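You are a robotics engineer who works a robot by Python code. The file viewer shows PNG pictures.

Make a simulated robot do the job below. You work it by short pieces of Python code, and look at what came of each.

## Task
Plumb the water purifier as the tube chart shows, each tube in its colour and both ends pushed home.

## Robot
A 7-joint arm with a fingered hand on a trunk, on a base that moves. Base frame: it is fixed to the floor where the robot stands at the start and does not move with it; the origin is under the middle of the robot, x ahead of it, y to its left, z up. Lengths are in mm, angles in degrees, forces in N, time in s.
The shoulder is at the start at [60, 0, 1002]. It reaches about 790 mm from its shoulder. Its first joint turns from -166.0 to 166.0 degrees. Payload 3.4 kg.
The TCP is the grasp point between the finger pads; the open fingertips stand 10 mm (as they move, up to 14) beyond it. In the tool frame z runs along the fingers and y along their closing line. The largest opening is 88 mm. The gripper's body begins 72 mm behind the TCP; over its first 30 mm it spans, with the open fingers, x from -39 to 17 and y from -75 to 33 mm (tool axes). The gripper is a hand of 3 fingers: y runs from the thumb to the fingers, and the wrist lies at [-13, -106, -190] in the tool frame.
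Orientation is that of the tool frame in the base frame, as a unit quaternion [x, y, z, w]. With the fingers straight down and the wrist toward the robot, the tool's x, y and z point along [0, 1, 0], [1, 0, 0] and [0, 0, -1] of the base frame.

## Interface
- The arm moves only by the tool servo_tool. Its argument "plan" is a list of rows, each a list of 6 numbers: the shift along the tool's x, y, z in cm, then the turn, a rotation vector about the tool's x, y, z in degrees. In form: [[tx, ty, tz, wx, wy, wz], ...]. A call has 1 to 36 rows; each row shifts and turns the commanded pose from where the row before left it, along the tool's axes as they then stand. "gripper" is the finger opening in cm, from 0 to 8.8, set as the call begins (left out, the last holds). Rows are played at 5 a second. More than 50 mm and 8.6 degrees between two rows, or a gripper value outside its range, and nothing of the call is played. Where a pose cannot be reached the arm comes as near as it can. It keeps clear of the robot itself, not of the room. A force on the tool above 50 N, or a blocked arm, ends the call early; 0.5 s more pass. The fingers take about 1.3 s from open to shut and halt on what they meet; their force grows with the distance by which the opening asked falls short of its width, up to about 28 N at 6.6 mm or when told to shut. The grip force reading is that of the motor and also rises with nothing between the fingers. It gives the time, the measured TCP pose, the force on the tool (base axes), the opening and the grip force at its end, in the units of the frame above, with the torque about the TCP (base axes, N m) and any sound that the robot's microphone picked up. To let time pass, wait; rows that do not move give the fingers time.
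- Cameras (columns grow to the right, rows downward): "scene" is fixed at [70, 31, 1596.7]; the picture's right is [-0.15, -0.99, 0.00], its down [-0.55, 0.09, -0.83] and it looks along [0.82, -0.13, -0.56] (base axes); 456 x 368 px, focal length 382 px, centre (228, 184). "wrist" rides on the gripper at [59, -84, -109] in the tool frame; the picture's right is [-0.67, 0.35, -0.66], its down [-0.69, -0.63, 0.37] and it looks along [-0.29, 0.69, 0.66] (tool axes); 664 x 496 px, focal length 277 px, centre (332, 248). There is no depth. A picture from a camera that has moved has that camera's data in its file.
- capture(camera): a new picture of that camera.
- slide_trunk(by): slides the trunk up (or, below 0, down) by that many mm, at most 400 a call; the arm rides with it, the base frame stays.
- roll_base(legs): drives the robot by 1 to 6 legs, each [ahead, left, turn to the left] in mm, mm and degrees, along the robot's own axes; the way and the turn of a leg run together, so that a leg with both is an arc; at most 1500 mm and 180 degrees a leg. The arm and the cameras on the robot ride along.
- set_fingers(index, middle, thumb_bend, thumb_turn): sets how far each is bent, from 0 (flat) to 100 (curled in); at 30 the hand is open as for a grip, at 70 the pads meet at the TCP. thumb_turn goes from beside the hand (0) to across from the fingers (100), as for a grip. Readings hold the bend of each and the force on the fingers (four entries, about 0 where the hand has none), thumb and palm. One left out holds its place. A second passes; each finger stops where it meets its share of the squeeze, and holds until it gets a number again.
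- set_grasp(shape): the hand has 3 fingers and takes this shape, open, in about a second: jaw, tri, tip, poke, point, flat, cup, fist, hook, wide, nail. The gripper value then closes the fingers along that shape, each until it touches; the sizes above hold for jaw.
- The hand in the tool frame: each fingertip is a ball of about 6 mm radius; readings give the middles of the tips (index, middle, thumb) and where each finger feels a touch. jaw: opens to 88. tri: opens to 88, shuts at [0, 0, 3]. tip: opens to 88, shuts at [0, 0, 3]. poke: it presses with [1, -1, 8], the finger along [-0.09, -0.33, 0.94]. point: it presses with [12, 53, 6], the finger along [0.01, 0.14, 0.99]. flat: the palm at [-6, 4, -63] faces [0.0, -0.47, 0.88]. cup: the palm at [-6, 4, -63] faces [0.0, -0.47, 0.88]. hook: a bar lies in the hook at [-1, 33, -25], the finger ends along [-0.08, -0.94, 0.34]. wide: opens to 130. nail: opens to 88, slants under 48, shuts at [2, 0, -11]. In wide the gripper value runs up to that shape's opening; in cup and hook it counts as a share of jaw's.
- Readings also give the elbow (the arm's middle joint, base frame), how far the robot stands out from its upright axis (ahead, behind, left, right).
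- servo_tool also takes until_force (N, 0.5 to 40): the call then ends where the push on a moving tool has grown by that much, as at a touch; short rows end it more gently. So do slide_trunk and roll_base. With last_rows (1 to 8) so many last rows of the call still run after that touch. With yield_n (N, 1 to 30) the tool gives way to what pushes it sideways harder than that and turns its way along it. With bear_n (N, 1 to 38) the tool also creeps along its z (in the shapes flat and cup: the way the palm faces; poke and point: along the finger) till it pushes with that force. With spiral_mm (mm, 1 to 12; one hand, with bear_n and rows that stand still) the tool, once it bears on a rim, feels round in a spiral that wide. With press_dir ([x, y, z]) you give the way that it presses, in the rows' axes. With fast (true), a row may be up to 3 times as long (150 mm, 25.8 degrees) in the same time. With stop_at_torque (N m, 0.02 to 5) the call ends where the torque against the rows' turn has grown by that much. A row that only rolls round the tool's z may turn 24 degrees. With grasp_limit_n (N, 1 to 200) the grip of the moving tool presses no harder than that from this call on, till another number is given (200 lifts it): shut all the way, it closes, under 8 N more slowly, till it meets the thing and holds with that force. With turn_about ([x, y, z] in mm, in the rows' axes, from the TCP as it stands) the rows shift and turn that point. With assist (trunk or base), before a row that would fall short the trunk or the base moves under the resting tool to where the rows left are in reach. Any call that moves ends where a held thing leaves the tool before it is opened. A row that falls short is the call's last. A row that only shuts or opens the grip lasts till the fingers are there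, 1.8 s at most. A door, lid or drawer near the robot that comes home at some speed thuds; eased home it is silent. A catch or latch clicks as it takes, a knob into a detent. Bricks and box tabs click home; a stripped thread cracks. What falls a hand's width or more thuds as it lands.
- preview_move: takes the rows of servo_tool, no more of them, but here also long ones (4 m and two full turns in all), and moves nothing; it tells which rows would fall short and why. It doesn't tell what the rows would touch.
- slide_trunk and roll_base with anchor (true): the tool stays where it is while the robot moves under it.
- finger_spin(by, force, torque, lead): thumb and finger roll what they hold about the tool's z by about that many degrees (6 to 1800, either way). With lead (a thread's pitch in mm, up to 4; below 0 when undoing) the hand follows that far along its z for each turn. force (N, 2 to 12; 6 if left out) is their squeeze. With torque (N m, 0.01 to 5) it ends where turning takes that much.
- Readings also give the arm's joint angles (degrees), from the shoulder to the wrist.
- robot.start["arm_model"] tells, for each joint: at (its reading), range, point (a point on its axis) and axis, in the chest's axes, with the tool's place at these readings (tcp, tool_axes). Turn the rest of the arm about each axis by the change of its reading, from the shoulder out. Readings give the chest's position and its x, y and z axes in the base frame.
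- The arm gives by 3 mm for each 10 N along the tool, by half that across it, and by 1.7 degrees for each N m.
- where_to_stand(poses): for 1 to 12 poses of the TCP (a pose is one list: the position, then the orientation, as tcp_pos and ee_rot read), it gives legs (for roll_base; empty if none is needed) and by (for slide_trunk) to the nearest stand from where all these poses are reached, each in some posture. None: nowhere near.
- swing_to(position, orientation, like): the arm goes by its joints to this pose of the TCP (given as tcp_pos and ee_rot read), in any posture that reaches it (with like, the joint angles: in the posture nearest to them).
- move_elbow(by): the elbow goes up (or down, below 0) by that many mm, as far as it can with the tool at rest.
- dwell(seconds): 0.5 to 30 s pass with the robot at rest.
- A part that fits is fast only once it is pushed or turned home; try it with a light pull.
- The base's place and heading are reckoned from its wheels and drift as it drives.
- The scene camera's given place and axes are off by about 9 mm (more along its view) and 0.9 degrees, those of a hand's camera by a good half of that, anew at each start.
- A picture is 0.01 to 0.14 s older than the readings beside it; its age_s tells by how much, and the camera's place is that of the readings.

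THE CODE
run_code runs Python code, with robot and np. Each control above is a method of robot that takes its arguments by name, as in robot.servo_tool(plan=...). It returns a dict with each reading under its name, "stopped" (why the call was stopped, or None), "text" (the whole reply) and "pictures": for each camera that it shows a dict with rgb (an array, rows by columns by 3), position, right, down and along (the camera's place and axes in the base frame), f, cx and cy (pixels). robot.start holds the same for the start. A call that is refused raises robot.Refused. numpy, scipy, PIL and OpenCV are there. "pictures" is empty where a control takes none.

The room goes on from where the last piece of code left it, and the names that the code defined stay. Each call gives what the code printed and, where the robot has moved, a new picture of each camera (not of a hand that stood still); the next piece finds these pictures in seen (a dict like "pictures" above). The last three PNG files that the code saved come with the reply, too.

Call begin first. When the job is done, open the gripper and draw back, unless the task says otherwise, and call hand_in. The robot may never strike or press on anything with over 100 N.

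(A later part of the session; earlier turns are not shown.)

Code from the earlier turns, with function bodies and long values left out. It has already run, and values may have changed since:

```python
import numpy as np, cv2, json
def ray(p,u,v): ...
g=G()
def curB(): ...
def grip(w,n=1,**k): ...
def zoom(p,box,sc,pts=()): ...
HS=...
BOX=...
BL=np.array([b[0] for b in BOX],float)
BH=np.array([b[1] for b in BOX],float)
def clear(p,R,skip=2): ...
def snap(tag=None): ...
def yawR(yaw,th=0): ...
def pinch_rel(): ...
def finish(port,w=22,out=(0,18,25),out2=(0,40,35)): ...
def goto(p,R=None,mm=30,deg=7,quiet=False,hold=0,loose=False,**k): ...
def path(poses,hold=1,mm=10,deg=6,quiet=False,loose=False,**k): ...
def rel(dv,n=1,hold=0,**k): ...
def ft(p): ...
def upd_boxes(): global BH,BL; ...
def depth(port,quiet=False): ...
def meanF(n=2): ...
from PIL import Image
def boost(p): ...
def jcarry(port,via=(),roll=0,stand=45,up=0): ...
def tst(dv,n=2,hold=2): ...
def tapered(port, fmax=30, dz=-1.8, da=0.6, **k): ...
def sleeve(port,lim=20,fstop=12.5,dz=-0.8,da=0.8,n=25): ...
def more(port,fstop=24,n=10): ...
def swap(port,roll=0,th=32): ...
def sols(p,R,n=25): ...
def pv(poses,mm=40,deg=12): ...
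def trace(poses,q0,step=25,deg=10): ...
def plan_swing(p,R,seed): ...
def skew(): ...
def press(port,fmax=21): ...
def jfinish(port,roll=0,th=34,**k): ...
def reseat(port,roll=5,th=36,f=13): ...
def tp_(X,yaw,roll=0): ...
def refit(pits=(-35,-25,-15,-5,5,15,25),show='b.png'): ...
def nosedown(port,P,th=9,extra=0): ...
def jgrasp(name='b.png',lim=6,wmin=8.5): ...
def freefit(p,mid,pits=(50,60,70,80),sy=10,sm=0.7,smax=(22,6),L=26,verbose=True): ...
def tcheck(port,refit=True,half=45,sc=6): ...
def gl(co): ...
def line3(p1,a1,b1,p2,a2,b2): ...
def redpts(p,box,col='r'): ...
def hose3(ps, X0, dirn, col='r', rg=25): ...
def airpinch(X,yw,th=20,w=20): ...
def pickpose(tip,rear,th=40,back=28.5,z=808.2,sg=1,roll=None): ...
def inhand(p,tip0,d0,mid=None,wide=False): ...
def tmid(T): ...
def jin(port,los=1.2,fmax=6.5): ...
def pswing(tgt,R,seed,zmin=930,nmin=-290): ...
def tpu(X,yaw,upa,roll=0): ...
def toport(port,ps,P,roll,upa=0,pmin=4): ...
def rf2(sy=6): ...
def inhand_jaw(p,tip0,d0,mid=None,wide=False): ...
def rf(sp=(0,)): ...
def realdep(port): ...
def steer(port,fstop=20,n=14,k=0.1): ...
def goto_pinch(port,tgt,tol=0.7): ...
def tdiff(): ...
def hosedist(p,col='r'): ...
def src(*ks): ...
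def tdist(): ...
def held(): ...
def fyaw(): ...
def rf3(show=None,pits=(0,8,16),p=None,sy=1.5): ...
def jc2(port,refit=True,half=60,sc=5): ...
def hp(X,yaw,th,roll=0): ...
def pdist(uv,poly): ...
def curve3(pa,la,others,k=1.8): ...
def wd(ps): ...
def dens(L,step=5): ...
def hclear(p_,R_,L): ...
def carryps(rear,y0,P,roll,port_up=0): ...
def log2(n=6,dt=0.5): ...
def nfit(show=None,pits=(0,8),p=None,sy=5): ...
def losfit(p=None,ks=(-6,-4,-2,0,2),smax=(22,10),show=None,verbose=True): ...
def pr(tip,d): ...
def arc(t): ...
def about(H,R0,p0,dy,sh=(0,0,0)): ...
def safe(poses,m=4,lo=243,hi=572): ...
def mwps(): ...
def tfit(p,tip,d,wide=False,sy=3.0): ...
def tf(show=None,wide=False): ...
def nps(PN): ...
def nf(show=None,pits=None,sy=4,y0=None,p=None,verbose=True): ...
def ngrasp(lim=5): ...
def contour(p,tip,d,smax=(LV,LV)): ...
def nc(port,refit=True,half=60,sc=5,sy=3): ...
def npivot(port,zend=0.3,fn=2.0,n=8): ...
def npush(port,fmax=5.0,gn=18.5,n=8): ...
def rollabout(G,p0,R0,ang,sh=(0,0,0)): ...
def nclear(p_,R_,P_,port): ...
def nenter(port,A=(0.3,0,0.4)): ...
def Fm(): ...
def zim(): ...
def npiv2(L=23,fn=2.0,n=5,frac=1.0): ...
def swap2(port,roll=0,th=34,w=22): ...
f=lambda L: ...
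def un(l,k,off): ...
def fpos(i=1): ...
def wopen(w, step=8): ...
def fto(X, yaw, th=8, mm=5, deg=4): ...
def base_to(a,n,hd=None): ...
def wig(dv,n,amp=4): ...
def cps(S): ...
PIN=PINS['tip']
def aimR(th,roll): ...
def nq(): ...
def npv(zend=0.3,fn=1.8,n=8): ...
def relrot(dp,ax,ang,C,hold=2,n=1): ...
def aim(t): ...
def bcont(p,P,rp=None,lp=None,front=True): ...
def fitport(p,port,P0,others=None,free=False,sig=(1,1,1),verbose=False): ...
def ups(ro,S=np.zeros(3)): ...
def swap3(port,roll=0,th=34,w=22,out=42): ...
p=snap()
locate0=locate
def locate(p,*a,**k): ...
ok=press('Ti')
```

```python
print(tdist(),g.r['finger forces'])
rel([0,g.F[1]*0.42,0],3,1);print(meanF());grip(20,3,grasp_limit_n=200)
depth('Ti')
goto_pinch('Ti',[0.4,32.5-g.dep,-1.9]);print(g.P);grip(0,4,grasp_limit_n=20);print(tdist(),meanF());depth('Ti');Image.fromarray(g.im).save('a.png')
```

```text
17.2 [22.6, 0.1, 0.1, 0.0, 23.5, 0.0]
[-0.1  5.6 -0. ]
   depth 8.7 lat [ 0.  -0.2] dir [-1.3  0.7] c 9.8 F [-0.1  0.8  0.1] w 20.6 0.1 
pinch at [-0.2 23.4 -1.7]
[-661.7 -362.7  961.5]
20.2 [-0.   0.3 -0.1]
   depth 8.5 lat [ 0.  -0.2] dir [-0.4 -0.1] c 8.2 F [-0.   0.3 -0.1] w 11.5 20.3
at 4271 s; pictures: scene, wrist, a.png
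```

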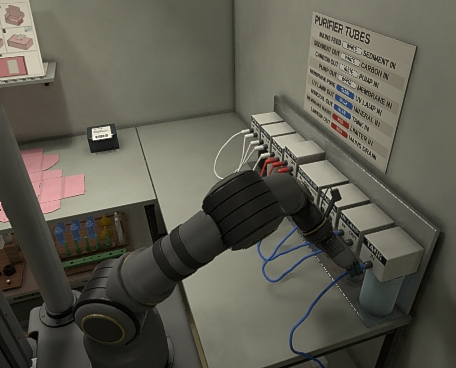

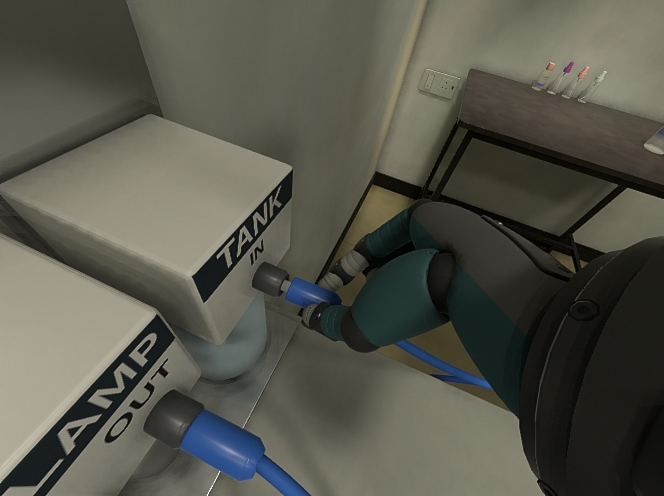

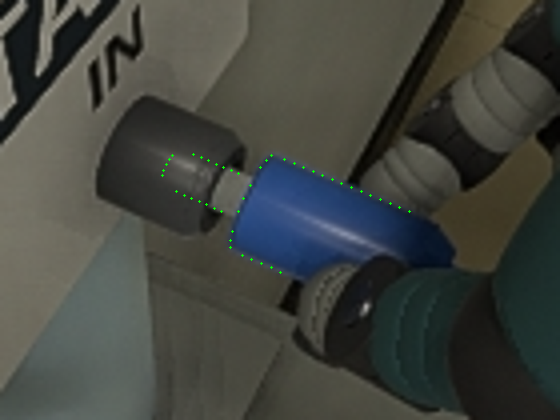

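```python
ok=press('Ti');print(ok,g.dep,tdist())
```

```text
[-0.2  0.4 -0.1]
   depth 8.5 lat [ 0.1 -0.2] dir [-0.6 -0.4] c 8.0 F [-0.2  0.4 -0.1] w 11.5 20.0 
  dep 8.8 dir [0.3 1.2] F [ 0.7  1.8 -0.2] pinch [ 0.  23.3 -1.7] w 11.5 19.9 
  dep 8.7 dir [0.4 1. ] F [0.4 4.6 0.1] pinch [-0.3 22.5 -2. ] w 11.5 19.7 
  dep 8.6 dir [0.7 0.3] F [-0.6  6.6 -0.1] pinch [-0.2 22.2 -0.8] w 11.4 19.9 
  dep 8.5 dir [-0.2 -0.7] F [ 0.  10.   0.1] pinch [-0.7 21.3 -1.6] w 11.2 19.6 
   depth 8.8 lat [ 0.1 -0.1] dir [0.8 0.3] c 8.9 F [ 0.3 11.1  0.2] w 10.1 28.2 
  dep 9.0 dir [1.  0.6] F [-1.2 12.6  0.1] pinch [-0.1 21.1 -1.3] w 10.1 28.5 
   ** 4277.6 heard: snap
  dep 11.6 dir [ 0.6 -0.8] F [-0.1 12.3  0.3] pinch [ 0.4 18.4 -0.2] w 10.1 27.8 ['heard: snap']
  dep 12.7 dir [2.6 1.9] F [-0.1 10.7 -0.2] pinch [ 0.4 17.9  0.3] w 10.1 28.1 
  dep 12.8 dir [2.2 2.3] F [ 0.4 13.8 -0.2] pinch [ 0.6 17.5 -0.2] w 10.4 27.8 
True 12.818815727160597 20.9
at 4279 s; pictures: scene, wrist, a.png
```

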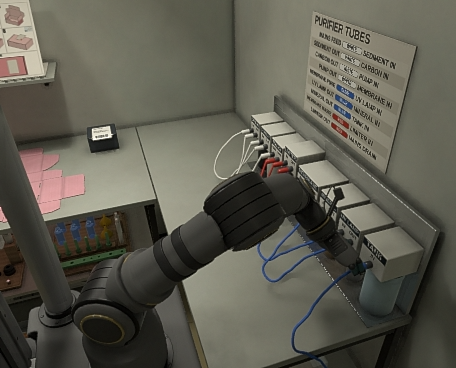

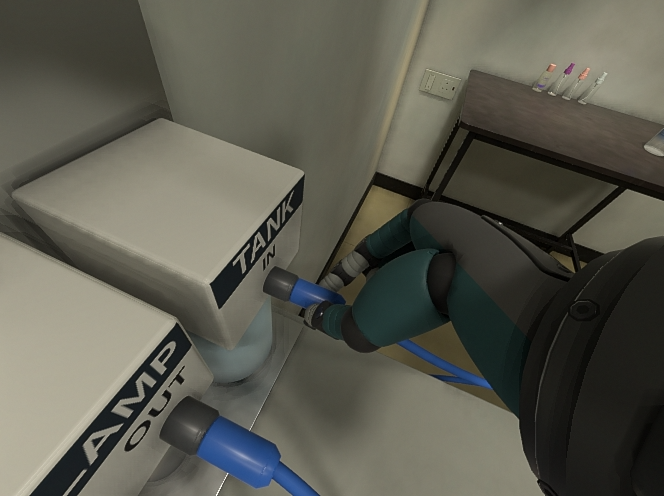

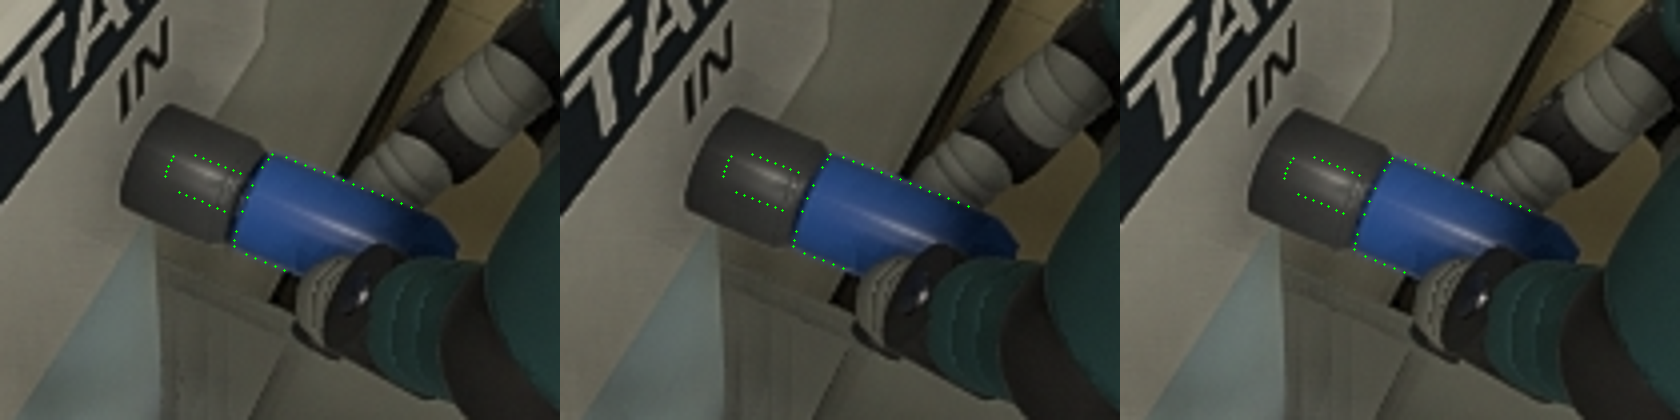

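```python
finish('Ti',w=20);upd_boxes();g.fb=None
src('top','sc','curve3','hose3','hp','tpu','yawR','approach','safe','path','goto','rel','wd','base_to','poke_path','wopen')
print(curB()[0])
```

```text
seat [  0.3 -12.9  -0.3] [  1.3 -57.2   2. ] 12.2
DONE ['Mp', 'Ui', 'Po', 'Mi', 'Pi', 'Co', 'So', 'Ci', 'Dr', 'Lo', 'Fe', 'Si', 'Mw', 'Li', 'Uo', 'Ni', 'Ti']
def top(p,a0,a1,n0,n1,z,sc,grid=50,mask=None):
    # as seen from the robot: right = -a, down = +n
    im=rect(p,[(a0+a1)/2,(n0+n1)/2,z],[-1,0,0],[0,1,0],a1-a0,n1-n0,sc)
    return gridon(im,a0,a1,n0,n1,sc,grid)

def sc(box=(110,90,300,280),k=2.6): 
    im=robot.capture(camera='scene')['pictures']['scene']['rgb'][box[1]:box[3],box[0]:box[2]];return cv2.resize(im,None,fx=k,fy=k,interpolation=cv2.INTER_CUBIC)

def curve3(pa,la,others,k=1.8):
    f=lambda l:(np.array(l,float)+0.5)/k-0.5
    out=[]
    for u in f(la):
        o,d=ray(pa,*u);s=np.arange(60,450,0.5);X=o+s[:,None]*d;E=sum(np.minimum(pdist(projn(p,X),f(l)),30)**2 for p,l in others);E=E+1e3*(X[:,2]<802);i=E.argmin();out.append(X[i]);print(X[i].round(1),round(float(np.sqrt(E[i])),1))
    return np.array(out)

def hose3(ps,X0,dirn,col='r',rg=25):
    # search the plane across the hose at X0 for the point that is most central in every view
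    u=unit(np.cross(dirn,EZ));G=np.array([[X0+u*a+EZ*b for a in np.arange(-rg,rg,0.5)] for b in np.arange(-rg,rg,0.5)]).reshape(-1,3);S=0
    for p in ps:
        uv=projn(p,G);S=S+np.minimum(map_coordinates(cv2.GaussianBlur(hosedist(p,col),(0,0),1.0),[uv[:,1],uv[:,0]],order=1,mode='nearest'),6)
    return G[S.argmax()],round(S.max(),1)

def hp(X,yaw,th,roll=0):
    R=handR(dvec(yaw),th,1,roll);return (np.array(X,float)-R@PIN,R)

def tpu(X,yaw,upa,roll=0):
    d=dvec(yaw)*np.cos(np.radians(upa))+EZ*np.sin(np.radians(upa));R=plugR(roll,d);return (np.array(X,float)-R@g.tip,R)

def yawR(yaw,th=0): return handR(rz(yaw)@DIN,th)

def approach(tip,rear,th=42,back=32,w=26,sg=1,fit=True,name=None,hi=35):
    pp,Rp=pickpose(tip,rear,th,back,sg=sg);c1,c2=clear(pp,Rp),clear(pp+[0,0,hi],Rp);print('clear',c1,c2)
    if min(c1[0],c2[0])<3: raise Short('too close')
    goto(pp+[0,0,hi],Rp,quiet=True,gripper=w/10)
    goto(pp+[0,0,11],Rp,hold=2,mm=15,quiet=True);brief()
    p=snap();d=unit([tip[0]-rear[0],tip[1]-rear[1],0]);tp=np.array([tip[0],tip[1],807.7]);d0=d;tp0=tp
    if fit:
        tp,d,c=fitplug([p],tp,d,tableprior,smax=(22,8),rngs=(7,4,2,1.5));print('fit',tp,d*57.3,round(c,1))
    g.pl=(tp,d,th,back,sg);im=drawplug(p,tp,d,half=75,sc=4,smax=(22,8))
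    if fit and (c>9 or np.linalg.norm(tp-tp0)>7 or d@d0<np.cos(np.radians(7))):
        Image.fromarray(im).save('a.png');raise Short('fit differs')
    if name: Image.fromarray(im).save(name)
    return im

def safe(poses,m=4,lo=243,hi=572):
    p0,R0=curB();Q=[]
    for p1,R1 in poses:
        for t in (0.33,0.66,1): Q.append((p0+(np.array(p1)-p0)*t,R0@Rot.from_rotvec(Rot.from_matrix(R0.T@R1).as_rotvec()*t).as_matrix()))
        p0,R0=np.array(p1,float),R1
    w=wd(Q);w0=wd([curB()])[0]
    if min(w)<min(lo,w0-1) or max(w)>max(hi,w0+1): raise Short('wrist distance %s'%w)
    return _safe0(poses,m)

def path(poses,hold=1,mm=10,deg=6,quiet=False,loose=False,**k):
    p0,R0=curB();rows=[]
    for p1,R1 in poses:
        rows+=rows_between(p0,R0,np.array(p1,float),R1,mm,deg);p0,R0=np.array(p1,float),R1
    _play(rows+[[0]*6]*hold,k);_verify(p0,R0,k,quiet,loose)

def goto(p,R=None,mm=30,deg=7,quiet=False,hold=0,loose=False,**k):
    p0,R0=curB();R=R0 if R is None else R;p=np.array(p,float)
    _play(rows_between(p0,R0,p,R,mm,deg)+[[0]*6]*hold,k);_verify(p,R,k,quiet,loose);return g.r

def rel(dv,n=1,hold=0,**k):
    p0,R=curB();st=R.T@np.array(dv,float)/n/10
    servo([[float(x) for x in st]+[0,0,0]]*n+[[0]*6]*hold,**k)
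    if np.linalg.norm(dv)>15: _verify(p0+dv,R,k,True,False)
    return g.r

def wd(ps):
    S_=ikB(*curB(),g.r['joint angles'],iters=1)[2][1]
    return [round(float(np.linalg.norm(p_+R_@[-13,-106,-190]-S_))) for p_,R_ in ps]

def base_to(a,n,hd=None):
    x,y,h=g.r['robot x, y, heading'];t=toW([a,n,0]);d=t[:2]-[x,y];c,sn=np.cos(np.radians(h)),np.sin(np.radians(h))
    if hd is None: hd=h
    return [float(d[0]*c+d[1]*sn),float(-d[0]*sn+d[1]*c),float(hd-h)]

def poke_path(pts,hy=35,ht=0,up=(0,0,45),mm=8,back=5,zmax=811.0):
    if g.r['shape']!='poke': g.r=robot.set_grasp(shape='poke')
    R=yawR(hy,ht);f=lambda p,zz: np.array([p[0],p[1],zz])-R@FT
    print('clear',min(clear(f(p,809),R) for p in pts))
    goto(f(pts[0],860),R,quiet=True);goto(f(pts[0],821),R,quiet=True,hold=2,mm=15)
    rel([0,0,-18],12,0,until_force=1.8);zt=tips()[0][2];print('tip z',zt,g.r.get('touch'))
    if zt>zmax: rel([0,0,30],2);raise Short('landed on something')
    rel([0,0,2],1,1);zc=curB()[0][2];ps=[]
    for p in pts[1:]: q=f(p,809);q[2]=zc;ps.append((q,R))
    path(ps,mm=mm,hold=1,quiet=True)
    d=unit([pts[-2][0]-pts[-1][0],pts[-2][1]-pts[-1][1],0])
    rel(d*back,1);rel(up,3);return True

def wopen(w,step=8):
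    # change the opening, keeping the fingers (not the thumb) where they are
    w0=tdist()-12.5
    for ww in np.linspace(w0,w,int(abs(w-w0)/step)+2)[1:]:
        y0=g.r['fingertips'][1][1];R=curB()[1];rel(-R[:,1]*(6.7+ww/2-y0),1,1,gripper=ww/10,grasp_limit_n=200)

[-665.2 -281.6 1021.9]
at 4285 s; pictures: scene, wrist, b.png
```

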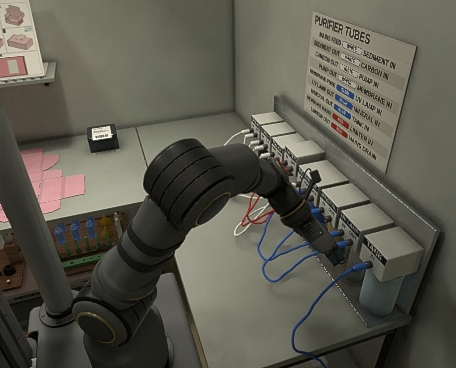

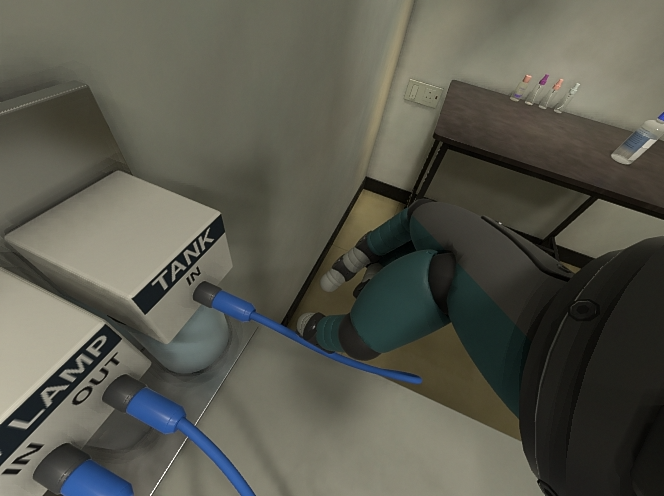

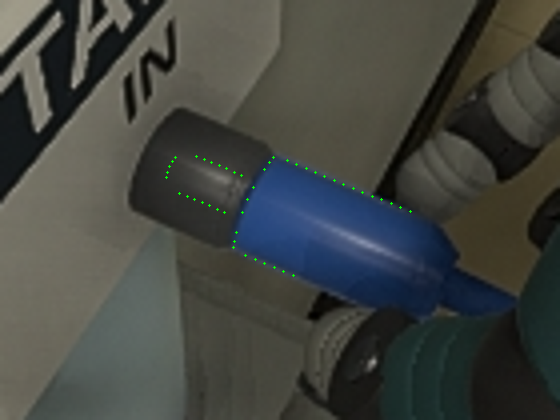

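```python
import types,inspect
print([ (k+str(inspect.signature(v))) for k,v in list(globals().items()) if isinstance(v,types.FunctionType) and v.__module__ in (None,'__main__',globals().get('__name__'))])
print(BOX)
```

```text
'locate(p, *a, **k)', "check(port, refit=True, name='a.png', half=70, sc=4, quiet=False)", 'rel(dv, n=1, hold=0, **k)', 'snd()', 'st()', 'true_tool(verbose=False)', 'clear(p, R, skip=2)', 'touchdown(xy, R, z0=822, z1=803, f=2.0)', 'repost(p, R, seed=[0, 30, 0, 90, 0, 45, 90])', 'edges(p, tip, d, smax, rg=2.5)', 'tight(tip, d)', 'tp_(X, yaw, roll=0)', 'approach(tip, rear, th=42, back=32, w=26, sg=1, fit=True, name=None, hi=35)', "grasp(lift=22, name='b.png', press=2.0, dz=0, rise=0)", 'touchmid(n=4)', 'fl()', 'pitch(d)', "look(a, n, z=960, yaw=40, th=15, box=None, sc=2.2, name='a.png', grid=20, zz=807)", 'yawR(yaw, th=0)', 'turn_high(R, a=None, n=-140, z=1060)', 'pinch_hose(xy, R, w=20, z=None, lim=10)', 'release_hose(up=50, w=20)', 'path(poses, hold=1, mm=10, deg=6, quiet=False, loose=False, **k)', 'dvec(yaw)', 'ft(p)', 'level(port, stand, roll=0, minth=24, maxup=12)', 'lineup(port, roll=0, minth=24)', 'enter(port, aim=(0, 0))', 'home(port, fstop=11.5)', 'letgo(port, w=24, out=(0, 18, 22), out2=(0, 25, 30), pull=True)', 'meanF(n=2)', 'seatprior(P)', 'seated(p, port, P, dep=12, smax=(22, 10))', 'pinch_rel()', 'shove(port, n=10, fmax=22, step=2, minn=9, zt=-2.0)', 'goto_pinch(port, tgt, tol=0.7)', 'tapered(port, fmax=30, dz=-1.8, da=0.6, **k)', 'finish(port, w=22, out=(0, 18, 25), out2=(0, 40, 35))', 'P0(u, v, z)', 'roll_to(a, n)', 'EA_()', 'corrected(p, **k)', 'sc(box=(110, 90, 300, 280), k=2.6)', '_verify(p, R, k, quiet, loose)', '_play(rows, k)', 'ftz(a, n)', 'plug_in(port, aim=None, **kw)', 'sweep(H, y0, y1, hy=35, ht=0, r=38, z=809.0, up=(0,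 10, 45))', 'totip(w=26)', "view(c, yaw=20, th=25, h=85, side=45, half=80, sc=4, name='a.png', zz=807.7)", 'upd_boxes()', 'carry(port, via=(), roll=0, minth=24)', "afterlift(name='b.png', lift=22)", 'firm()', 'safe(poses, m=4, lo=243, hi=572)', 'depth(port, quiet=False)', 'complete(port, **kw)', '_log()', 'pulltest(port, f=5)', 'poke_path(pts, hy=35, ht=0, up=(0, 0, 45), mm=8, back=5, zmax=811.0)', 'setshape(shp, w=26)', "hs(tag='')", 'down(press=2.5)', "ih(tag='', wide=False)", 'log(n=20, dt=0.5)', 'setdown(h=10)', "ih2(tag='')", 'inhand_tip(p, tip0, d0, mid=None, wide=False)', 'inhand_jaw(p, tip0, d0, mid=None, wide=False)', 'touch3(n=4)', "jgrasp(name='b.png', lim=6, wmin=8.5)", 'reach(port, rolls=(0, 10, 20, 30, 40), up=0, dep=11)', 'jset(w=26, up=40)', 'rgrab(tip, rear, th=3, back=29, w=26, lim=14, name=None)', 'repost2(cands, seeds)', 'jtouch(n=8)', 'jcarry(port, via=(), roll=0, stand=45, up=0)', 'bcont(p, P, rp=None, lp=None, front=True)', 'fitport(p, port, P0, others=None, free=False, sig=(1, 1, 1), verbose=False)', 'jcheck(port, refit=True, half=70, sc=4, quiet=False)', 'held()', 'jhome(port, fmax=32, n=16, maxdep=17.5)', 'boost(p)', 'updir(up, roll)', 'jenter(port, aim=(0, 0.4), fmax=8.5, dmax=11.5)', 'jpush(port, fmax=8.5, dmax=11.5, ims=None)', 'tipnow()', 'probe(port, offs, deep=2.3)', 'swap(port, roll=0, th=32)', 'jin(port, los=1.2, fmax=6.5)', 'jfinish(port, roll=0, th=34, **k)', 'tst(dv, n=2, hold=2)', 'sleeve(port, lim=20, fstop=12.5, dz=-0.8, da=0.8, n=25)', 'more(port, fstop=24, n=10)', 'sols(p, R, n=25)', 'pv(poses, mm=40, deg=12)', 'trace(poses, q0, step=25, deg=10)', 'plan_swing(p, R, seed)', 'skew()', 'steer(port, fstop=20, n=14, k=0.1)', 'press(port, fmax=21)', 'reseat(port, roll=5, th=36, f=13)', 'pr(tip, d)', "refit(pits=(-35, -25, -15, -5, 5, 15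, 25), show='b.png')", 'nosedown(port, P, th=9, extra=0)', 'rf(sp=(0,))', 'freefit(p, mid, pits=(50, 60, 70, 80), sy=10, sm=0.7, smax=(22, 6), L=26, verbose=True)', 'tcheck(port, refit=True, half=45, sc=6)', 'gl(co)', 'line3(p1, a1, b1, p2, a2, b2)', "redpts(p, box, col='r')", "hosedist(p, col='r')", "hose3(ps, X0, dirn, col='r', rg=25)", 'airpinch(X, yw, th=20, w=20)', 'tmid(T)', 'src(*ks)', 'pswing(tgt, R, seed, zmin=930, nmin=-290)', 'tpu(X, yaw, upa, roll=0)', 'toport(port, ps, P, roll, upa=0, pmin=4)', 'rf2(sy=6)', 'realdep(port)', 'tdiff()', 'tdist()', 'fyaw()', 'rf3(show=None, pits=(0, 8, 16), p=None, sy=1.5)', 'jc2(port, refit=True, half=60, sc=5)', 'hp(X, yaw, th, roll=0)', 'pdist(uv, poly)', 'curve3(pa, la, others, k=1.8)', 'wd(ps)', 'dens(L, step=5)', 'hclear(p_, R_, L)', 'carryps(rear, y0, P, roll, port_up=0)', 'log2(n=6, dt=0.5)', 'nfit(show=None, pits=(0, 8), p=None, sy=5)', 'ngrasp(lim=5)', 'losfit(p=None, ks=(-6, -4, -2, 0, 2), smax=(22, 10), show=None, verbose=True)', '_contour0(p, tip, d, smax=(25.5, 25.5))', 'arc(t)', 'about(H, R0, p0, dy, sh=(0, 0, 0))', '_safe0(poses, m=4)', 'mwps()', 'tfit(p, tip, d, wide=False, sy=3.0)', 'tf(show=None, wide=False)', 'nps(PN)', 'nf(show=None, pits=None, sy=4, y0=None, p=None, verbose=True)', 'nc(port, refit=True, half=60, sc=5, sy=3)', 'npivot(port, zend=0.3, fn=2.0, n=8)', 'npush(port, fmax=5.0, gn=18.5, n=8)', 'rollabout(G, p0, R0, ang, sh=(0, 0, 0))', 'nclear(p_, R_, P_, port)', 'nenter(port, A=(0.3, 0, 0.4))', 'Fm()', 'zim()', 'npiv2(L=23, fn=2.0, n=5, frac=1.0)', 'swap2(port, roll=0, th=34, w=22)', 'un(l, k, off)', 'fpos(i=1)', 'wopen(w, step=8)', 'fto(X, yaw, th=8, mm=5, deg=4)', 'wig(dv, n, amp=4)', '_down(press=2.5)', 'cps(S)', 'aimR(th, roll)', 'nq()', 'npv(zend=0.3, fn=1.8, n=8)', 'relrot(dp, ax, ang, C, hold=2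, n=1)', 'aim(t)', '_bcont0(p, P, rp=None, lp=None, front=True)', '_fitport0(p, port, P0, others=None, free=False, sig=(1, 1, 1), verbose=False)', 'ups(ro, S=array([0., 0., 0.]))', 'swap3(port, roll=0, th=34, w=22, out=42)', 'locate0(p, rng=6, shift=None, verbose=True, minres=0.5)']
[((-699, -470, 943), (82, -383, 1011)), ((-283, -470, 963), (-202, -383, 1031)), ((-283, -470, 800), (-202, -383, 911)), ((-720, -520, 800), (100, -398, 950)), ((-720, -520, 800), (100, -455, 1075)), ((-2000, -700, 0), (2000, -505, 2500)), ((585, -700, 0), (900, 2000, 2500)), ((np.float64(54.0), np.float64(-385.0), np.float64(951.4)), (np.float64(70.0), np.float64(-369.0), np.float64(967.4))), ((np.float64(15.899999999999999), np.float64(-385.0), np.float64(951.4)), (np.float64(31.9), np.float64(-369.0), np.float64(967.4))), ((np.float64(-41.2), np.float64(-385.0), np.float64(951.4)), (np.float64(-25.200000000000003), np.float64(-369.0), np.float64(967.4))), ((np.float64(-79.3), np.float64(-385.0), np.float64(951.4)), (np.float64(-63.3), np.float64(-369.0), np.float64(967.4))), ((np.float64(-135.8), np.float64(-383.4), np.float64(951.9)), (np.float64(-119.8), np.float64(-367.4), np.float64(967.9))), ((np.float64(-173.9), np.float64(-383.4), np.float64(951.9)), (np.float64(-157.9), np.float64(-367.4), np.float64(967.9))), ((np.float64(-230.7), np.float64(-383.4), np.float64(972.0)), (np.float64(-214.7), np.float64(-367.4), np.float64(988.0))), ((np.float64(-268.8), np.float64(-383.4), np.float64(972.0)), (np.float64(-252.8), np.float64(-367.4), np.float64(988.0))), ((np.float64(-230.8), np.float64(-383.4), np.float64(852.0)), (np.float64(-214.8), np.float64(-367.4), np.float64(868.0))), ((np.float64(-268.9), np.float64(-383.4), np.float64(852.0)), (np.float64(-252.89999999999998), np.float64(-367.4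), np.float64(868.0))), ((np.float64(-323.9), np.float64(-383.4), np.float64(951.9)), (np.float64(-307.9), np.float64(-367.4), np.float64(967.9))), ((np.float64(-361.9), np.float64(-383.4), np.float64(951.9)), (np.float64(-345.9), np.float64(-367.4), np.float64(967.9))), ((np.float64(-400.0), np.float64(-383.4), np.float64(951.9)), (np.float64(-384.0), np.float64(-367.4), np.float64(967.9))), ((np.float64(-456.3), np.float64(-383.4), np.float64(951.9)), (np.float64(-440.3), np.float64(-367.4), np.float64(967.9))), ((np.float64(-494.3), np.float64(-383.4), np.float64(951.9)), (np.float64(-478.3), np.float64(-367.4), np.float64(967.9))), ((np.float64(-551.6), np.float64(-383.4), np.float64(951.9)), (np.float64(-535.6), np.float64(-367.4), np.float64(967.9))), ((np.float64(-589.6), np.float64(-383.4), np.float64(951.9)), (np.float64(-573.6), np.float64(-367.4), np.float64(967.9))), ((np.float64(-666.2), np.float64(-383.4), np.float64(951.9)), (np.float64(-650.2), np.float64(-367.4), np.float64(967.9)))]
at 4285 s; pictures: none, as the robot has not moved
```

```python
goto([-690,-170,1030],yawR(20,20),quiet=True)
g.r=robot.roll_base(legs=[base_to(-705,370)],anchor=True);print(g.r['stopped'],curB()[0])
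ps=[(np.array([-760,-130,960.]),yawR(60,15))];print(wd(ps));path(safe(ps),mm=20,hold=2,quiet=True)
pA=snap();sA=robot.capture(camera='scene')['pictures']['scene']
Image.fromarray(boost(pA)['rgb'] if isinstance(boost(pA),dict) else boost(pA)).resize((1195,893),Image.LANCZOS).save('a.png')
Image.fromarray(sA['rgb']).resize((912,736),Image.LANCZOS).save('b.png')
```

```text
None [-690.2 -166.  1032.3]
[324]
Traceback (most recent call last):
  File "code574", line 5, in <module>
    Image.fromarray(boost(pA)['rgb'] if isinstance(boost(pA),dict) else boost(pA)).resize((1195,893),Image.LANCZOS).save('a.png')
    ~~~~~~~~~~~~~~~^^^^^^^^^^^^^^^^^^^^^^^^^^^^^^^^^^^^^^^^^^^^^^^^^^^^^^^^^^^^^^^
TypeError: Cannot handle this data type: (1, 1, 3), <f4
at 4292 s; pictures: scene, wrist
```

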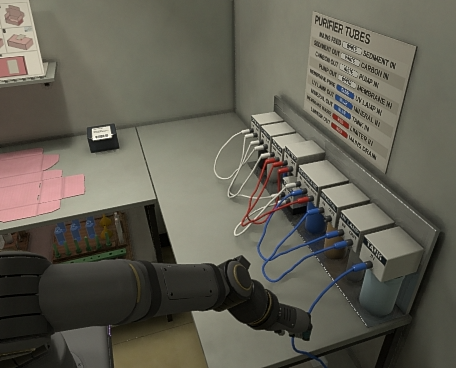

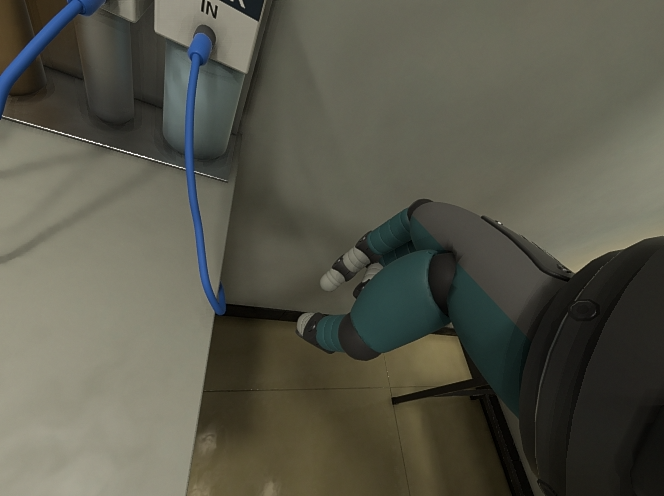

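```python
ps=[(np.array([-850,-130,930.]),yawR(85,15))];print(wd(ps));path(safe(ps),mm=20,hold=2,quiet=True)
pB=snap();print(pA['position'],pB['position'])
gm=lambda im:(255*(im/255.)**0.7).astype(np.uint8)
Image.fromarray(gm(pB['rgb'])).resize((1195,893),Image.LANCZOS).save('a.png')
```

```text
[383]
[-688.7  -70.8 1086.9] [-812.7  -43.5 1059.2]
at 4293 s; pictures: scene, wrist, a.png
```

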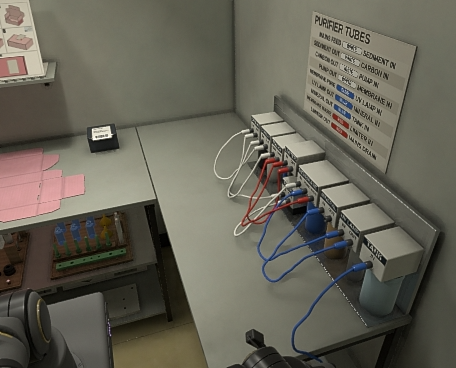

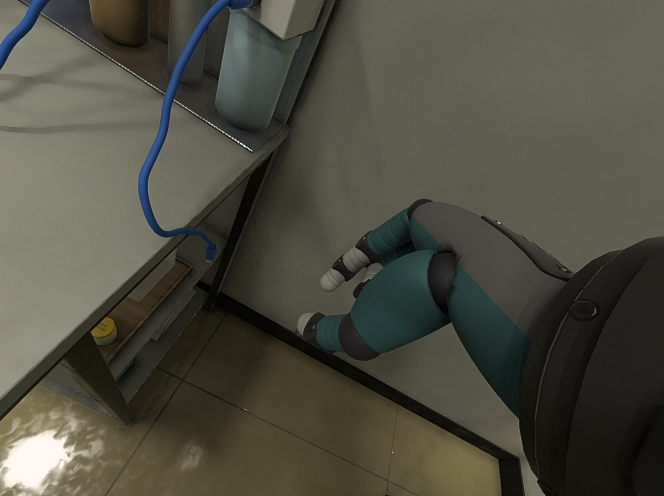

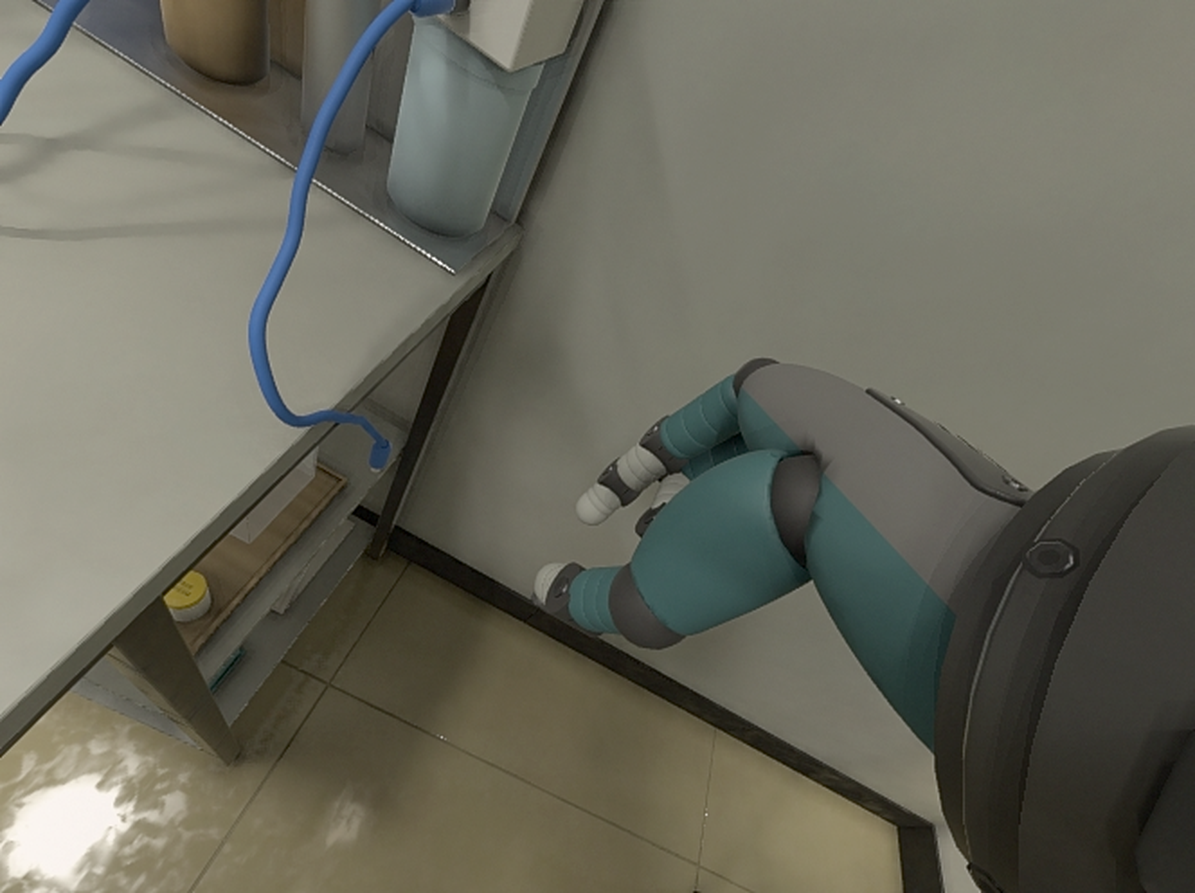

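```python
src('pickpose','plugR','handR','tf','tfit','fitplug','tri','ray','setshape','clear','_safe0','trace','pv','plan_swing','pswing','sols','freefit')
def onz(p,u,v,z):
    o,d=ray(p,u,v);return o+d*(z-o[2])/d[2]
print('side table leg',onz(pA,393,402,0),onz(pA,500,470,0),onz(pB,520,460,0))
print('bench leg',onz(pB,208,308,0),onz(pB,130,422,0))
Image.fromarray(np.hstack([gm(zoom(pA,(180,260,260,340),7)),gm(zoom(pB,(160,200,240,280),7))])).save('a.png')
print(g.r['joint angles'],g.r.get('chest'))
```

```text
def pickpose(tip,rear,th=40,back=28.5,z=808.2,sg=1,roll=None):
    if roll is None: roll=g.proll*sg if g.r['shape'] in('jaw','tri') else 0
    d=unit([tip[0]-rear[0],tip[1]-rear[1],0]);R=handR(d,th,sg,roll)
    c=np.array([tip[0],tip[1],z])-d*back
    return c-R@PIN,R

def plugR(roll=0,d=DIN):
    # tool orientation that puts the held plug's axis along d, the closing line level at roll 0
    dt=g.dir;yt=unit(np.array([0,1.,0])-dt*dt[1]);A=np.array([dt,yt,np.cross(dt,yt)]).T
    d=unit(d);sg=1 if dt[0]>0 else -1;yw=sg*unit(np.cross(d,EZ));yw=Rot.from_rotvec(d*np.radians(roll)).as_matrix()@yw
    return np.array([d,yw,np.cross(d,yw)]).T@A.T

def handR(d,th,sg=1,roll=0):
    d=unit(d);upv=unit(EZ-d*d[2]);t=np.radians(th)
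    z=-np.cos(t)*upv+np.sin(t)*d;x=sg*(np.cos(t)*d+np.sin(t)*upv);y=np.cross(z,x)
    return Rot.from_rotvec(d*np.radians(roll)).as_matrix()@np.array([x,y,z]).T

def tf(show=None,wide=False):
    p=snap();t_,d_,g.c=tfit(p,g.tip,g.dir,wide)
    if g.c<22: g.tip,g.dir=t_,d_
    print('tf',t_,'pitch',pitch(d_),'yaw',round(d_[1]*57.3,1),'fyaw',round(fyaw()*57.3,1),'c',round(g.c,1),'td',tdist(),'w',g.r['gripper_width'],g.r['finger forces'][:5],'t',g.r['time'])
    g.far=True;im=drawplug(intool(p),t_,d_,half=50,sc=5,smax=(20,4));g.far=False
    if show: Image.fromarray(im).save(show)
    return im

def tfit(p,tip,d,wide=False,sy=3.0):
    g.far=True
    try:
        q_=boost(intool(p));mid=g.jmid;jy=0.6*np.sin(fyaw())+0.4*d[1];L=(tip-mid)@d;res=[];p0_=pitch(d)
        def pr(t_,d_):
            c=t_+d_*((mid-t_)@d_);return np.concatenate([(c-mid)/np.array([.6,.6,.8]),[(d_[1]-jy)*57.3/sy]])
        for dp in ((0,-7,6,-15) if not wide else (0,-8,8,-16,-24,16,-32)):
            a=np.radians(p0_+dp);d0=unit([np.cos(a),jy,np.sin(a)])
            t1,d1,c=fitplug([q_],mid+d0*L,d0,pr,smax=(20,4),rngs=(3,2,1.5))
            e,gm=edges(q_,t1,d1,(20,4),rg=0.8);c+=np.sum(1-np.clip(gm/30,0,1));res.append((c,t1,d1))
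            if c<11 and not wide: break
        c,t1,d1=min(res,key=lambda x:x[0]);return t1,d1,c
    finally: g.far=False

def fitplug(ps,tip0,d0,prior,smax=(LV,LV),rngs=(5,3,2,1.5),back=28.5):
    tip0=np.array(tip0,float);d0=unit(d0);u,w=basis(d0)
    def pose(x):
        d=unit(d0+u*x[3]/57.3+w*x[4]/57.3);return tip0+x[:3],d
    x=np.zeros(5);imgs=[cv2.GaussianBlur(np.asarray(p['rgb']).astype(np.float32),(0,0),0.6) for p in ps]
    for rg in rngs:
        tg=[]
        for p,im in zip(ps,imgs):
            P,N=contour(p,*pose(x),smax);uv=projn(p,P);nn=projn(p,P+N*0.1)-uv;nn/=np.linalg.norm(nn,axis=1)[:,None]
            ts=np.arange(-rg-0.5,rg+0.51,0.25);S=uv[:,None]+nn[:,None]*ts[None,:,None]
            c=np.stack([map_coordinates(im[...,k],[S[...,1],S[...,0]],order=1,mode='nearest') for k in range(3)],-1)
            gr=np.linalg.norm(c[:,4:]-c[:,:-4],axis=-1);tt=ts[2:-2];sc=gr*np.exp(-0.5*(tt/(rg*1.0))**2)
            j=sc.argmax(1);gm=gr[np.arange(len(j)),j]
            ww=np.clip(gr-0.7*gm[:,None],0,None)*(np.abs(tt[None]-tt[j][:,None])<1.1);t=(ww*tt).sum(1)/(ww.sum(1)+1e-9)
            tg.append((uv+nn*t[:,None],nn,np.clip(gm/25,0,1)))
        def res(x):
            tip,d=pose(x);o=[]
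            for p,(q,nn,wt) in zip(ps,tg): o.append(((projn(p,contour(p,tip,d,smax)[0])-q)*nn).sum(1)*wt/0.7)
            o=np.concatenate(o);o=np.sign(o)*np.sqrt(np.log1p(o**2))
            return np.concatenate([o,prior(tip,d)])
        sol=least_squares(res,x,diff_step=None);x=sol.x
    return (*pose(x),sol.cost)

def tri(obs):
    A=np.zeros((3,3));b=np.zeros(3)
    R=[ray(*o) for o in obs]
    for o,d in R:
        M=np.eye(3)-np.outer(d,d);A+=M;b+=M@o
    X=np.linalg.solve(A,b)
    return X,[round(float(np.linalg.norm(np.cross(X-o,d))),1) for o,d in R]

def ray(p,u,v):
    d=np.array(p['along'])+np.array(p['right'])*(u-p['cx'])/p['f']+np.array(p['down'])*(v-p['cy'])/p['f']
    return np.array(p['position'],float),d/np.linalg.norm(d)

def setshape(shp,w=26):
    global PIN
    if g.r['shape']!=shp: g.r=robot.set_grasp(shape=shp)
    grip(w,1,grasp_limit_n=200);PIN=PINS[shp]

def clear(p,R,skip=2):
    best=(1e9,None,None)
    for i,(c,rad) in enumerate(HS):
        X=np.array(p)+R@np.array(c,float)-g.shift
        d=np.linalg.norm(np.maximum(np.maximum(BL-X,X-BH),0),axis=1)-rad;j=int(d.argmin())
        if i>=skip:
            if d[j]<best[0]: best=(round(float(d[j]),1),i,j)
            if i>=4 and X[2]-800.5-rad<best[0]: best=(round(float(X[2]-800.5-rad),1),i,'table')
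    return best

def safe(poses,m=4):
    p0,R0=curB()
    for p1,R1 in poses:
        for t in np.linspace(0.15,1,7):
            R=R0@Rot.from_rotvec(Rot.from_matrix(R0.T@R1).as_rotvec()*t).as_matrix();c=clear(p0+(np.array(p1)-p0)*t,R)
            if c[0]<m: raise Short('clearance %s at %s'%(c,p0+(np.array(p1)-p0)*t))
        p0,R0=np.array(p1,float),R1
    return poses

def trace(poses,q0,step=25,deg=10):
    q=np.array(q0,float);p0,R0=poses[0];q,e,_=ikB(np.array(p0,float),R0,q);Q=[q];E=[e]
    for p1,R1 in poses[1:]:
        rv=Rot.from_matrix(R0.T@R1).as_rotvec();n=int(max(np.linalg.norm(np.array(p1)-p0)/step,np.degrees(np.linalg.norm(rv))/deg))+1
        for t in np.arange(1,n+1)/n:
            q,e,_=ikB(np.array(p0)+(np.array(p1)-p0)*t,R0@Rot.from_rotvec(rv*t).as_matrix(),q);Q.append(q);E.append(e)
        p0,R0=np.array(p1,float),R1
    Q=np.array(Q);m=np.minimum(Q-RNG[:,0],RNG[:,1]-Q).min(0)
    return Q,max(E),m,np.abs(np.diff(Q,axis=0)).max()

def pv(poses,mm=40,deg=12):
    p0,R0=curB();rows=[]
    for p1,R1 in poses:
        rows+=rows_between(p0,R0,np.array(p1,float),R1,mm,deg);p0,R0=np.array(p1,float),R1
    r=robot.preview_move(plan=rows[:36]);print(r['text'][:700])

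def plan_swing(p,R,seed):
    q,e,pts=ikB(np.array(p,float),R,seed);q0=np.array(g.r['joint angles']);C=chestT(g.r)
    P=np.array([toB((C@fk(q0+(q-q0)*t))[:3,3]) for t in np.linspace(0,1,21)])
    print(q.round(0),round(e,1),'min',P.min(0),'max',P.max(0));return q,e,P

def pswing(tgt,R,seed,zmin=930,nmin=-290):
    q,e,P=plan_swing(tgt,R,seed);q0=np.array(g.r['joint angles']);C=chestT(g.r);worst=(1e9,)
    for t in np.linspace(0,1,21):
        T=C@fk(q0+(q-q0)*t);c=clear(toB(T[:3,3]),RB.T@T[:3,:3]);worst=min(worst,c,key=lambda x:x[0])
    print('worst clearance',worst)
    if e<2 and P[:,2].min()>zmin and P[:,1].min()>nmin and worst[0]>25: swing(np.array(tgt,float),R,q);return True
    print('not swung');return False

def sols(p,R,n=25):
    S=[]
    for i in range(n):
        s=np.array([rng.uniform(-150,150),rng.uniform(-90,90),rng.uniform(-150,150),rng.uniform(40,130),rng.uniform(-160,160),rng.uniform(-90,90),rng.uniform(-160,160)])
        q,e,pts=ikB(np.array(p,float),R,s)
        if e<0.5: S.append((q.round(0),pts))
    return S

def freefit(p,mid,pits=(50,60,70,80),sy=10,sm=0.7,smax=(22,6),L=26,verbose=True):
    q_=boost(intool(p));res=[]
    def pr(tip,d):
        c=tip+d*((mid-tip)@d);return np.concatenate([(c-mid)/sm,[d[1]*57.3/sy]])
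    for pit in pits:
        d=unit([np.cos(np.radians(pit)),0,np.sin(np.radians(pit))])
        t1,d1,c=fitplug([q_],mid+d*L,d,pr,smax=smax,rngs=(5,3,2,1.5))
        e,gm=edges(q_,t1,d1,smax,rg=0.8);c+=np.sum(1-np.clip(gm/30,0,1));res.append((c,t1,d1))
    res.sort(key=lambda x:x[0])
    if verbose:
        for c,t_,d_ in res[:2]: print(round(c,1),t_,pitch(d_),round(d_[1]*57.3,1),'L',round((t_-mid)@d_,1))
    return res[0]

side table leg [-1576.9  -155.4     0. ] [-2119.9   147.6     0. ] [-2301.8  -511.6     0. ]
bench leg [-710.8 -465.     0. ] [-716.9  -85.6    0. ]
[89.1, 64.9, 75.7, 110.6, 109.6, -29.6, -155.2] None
at 4293 s; pictures: a.png
```

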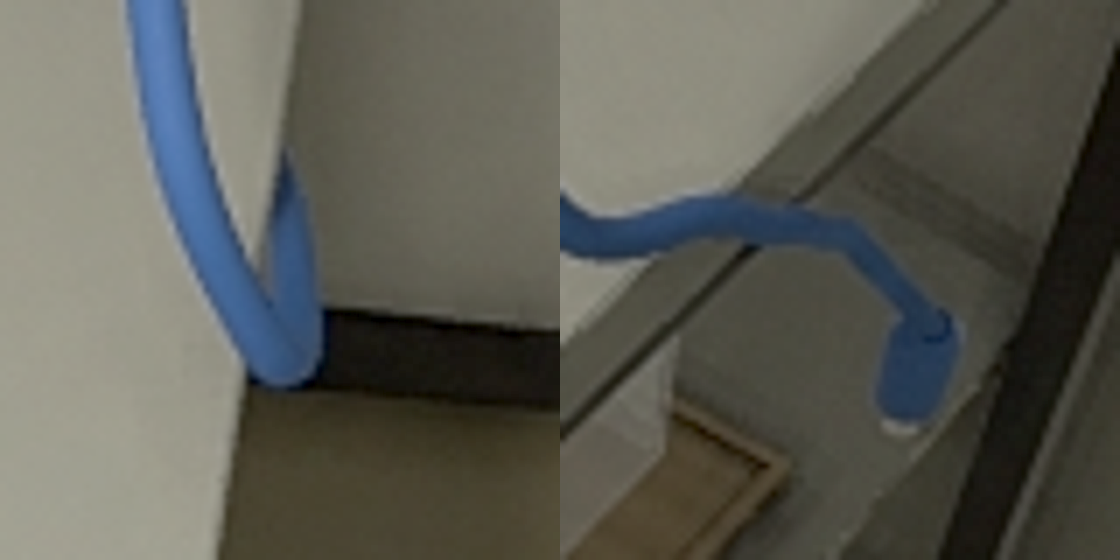

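```python
clear0=clear
def clear(p,R,skip=2):
    best=(1e9,None,None);L=np.vstack([BL,[-716,-505,0]]);H=np.vstack([BH,[900,8,800.5]])
    for i,(c,rad) in enumerate(HS):
        X=np.array(p)+R@np.array(c,float)-g.shift
        d=np.linalg.norm(np.maximum(np.maximum(L-X,X-H),0),axis=1)-rad
        if i<4 and X[2]>790: d[-1]=1e3
        j=int(d.argmin())
        if i>=skip and d[j]<best[0]: best=(round(float(d[j]),1),i,j if j<len(BL) else 'table')
    return best
print(HS,g.shift,PIN,g.jmid)
ps=[(np.array([-850,-190,860.]),yawR(110,10)),(np.array([-830,-230,790.]),yawR(125,10))];print(wd(ps),[clear(*x) for x in ps])
Q,e,m,dq=trace([curB()]+ps,g.r['joint angles']);print(Q[-1].round(0),e,m.round(0),dq);pv(ps)
```

```text
[((0, 14, 3), 9), ((0, -14, 3), 9), ((3, 28, -20), 11), ((0, -30, -20), 12), ((3, 40, -45), 13), ((0, -40, -45), 18), ((-10, 38, -45), 13), ((-8, 25, -75), 22), ((-11, -5, -87), 29), ((-11, -45, -87), 29), ((-12, -55, -120), 38), ((-13, -80, -155), 42), ((-13, -106, -190), 48), ((66, -96, -122), 26), ((40, -90, -135), 16)] [0. 0. 0.] [ 0.  -0.7  3. ] [-0.2  0.2  3.7]
[477, 545] [(149.7, 4, 'table'), (88.1, 4, 'table')]
[  47.  111.  107.   41.   98.  -65. -171.] 206.38657050168348 [73.  7. 40. 36. 60. 50.  1.] 15.205897531980803
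would fall short: row 2, 3, 4, 5, 6 (row 2: joint 7 at its end (1 is at the shoulder); short by 14.0 mm and 4.0 degrees; another posture of the arm reaches the last pose; with assist the robot looks for a place from which the rows are in reach)
fingertips at the last pose, as now bent (base frame): [[453.0, -259.0, 785.0], [428.0, -258.0, 827.0], [429.0, -236.0, 787.0]]
at 4293 s; pictures: scene, wrist
```

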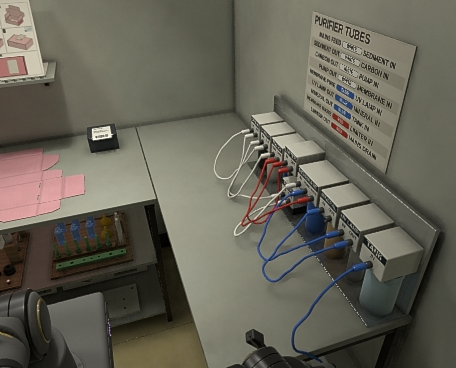

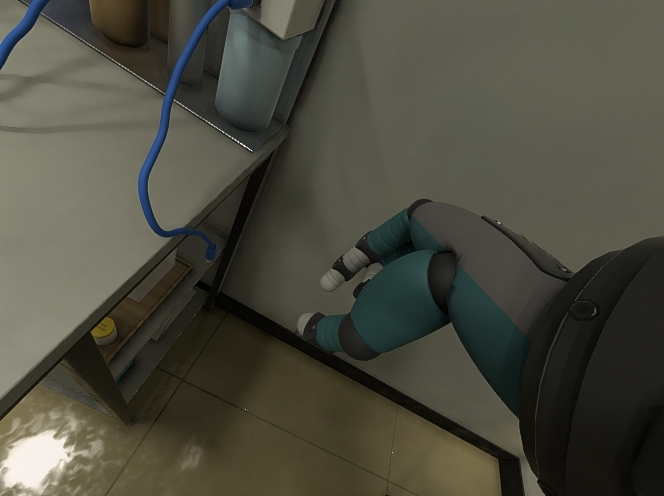

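```python
ps=[(np.array([-900,-150,850.]),yawR(78,10))];print(wd(ps),[clear(*x) for x in ps]);pv(ps)
path(safe(ps),mm=20,hold=2,quiet=True)
pC=snap();print(pC['position'],g.r['joint angles'])
Image.fromarray(gm(pC['rgb'])).resize((1195,893),Image.LANCZOS).save('a.png')
```

```text
[416] [(187.9, 5, 'table')]
every row is in reach
fingertips at the last pose, as now bent (base frame): [[358.0, -198.0, 845.0], [343.0, -179.0, 886.0], [359.0, -165.0, 847.0]]
[-841.   -69.6  972. ] [77.6, 66.2, 57.8, 101.8, 92.2, -18.9, -138.4]
at 4295 s; pictures: scene, wrist, a.png
```

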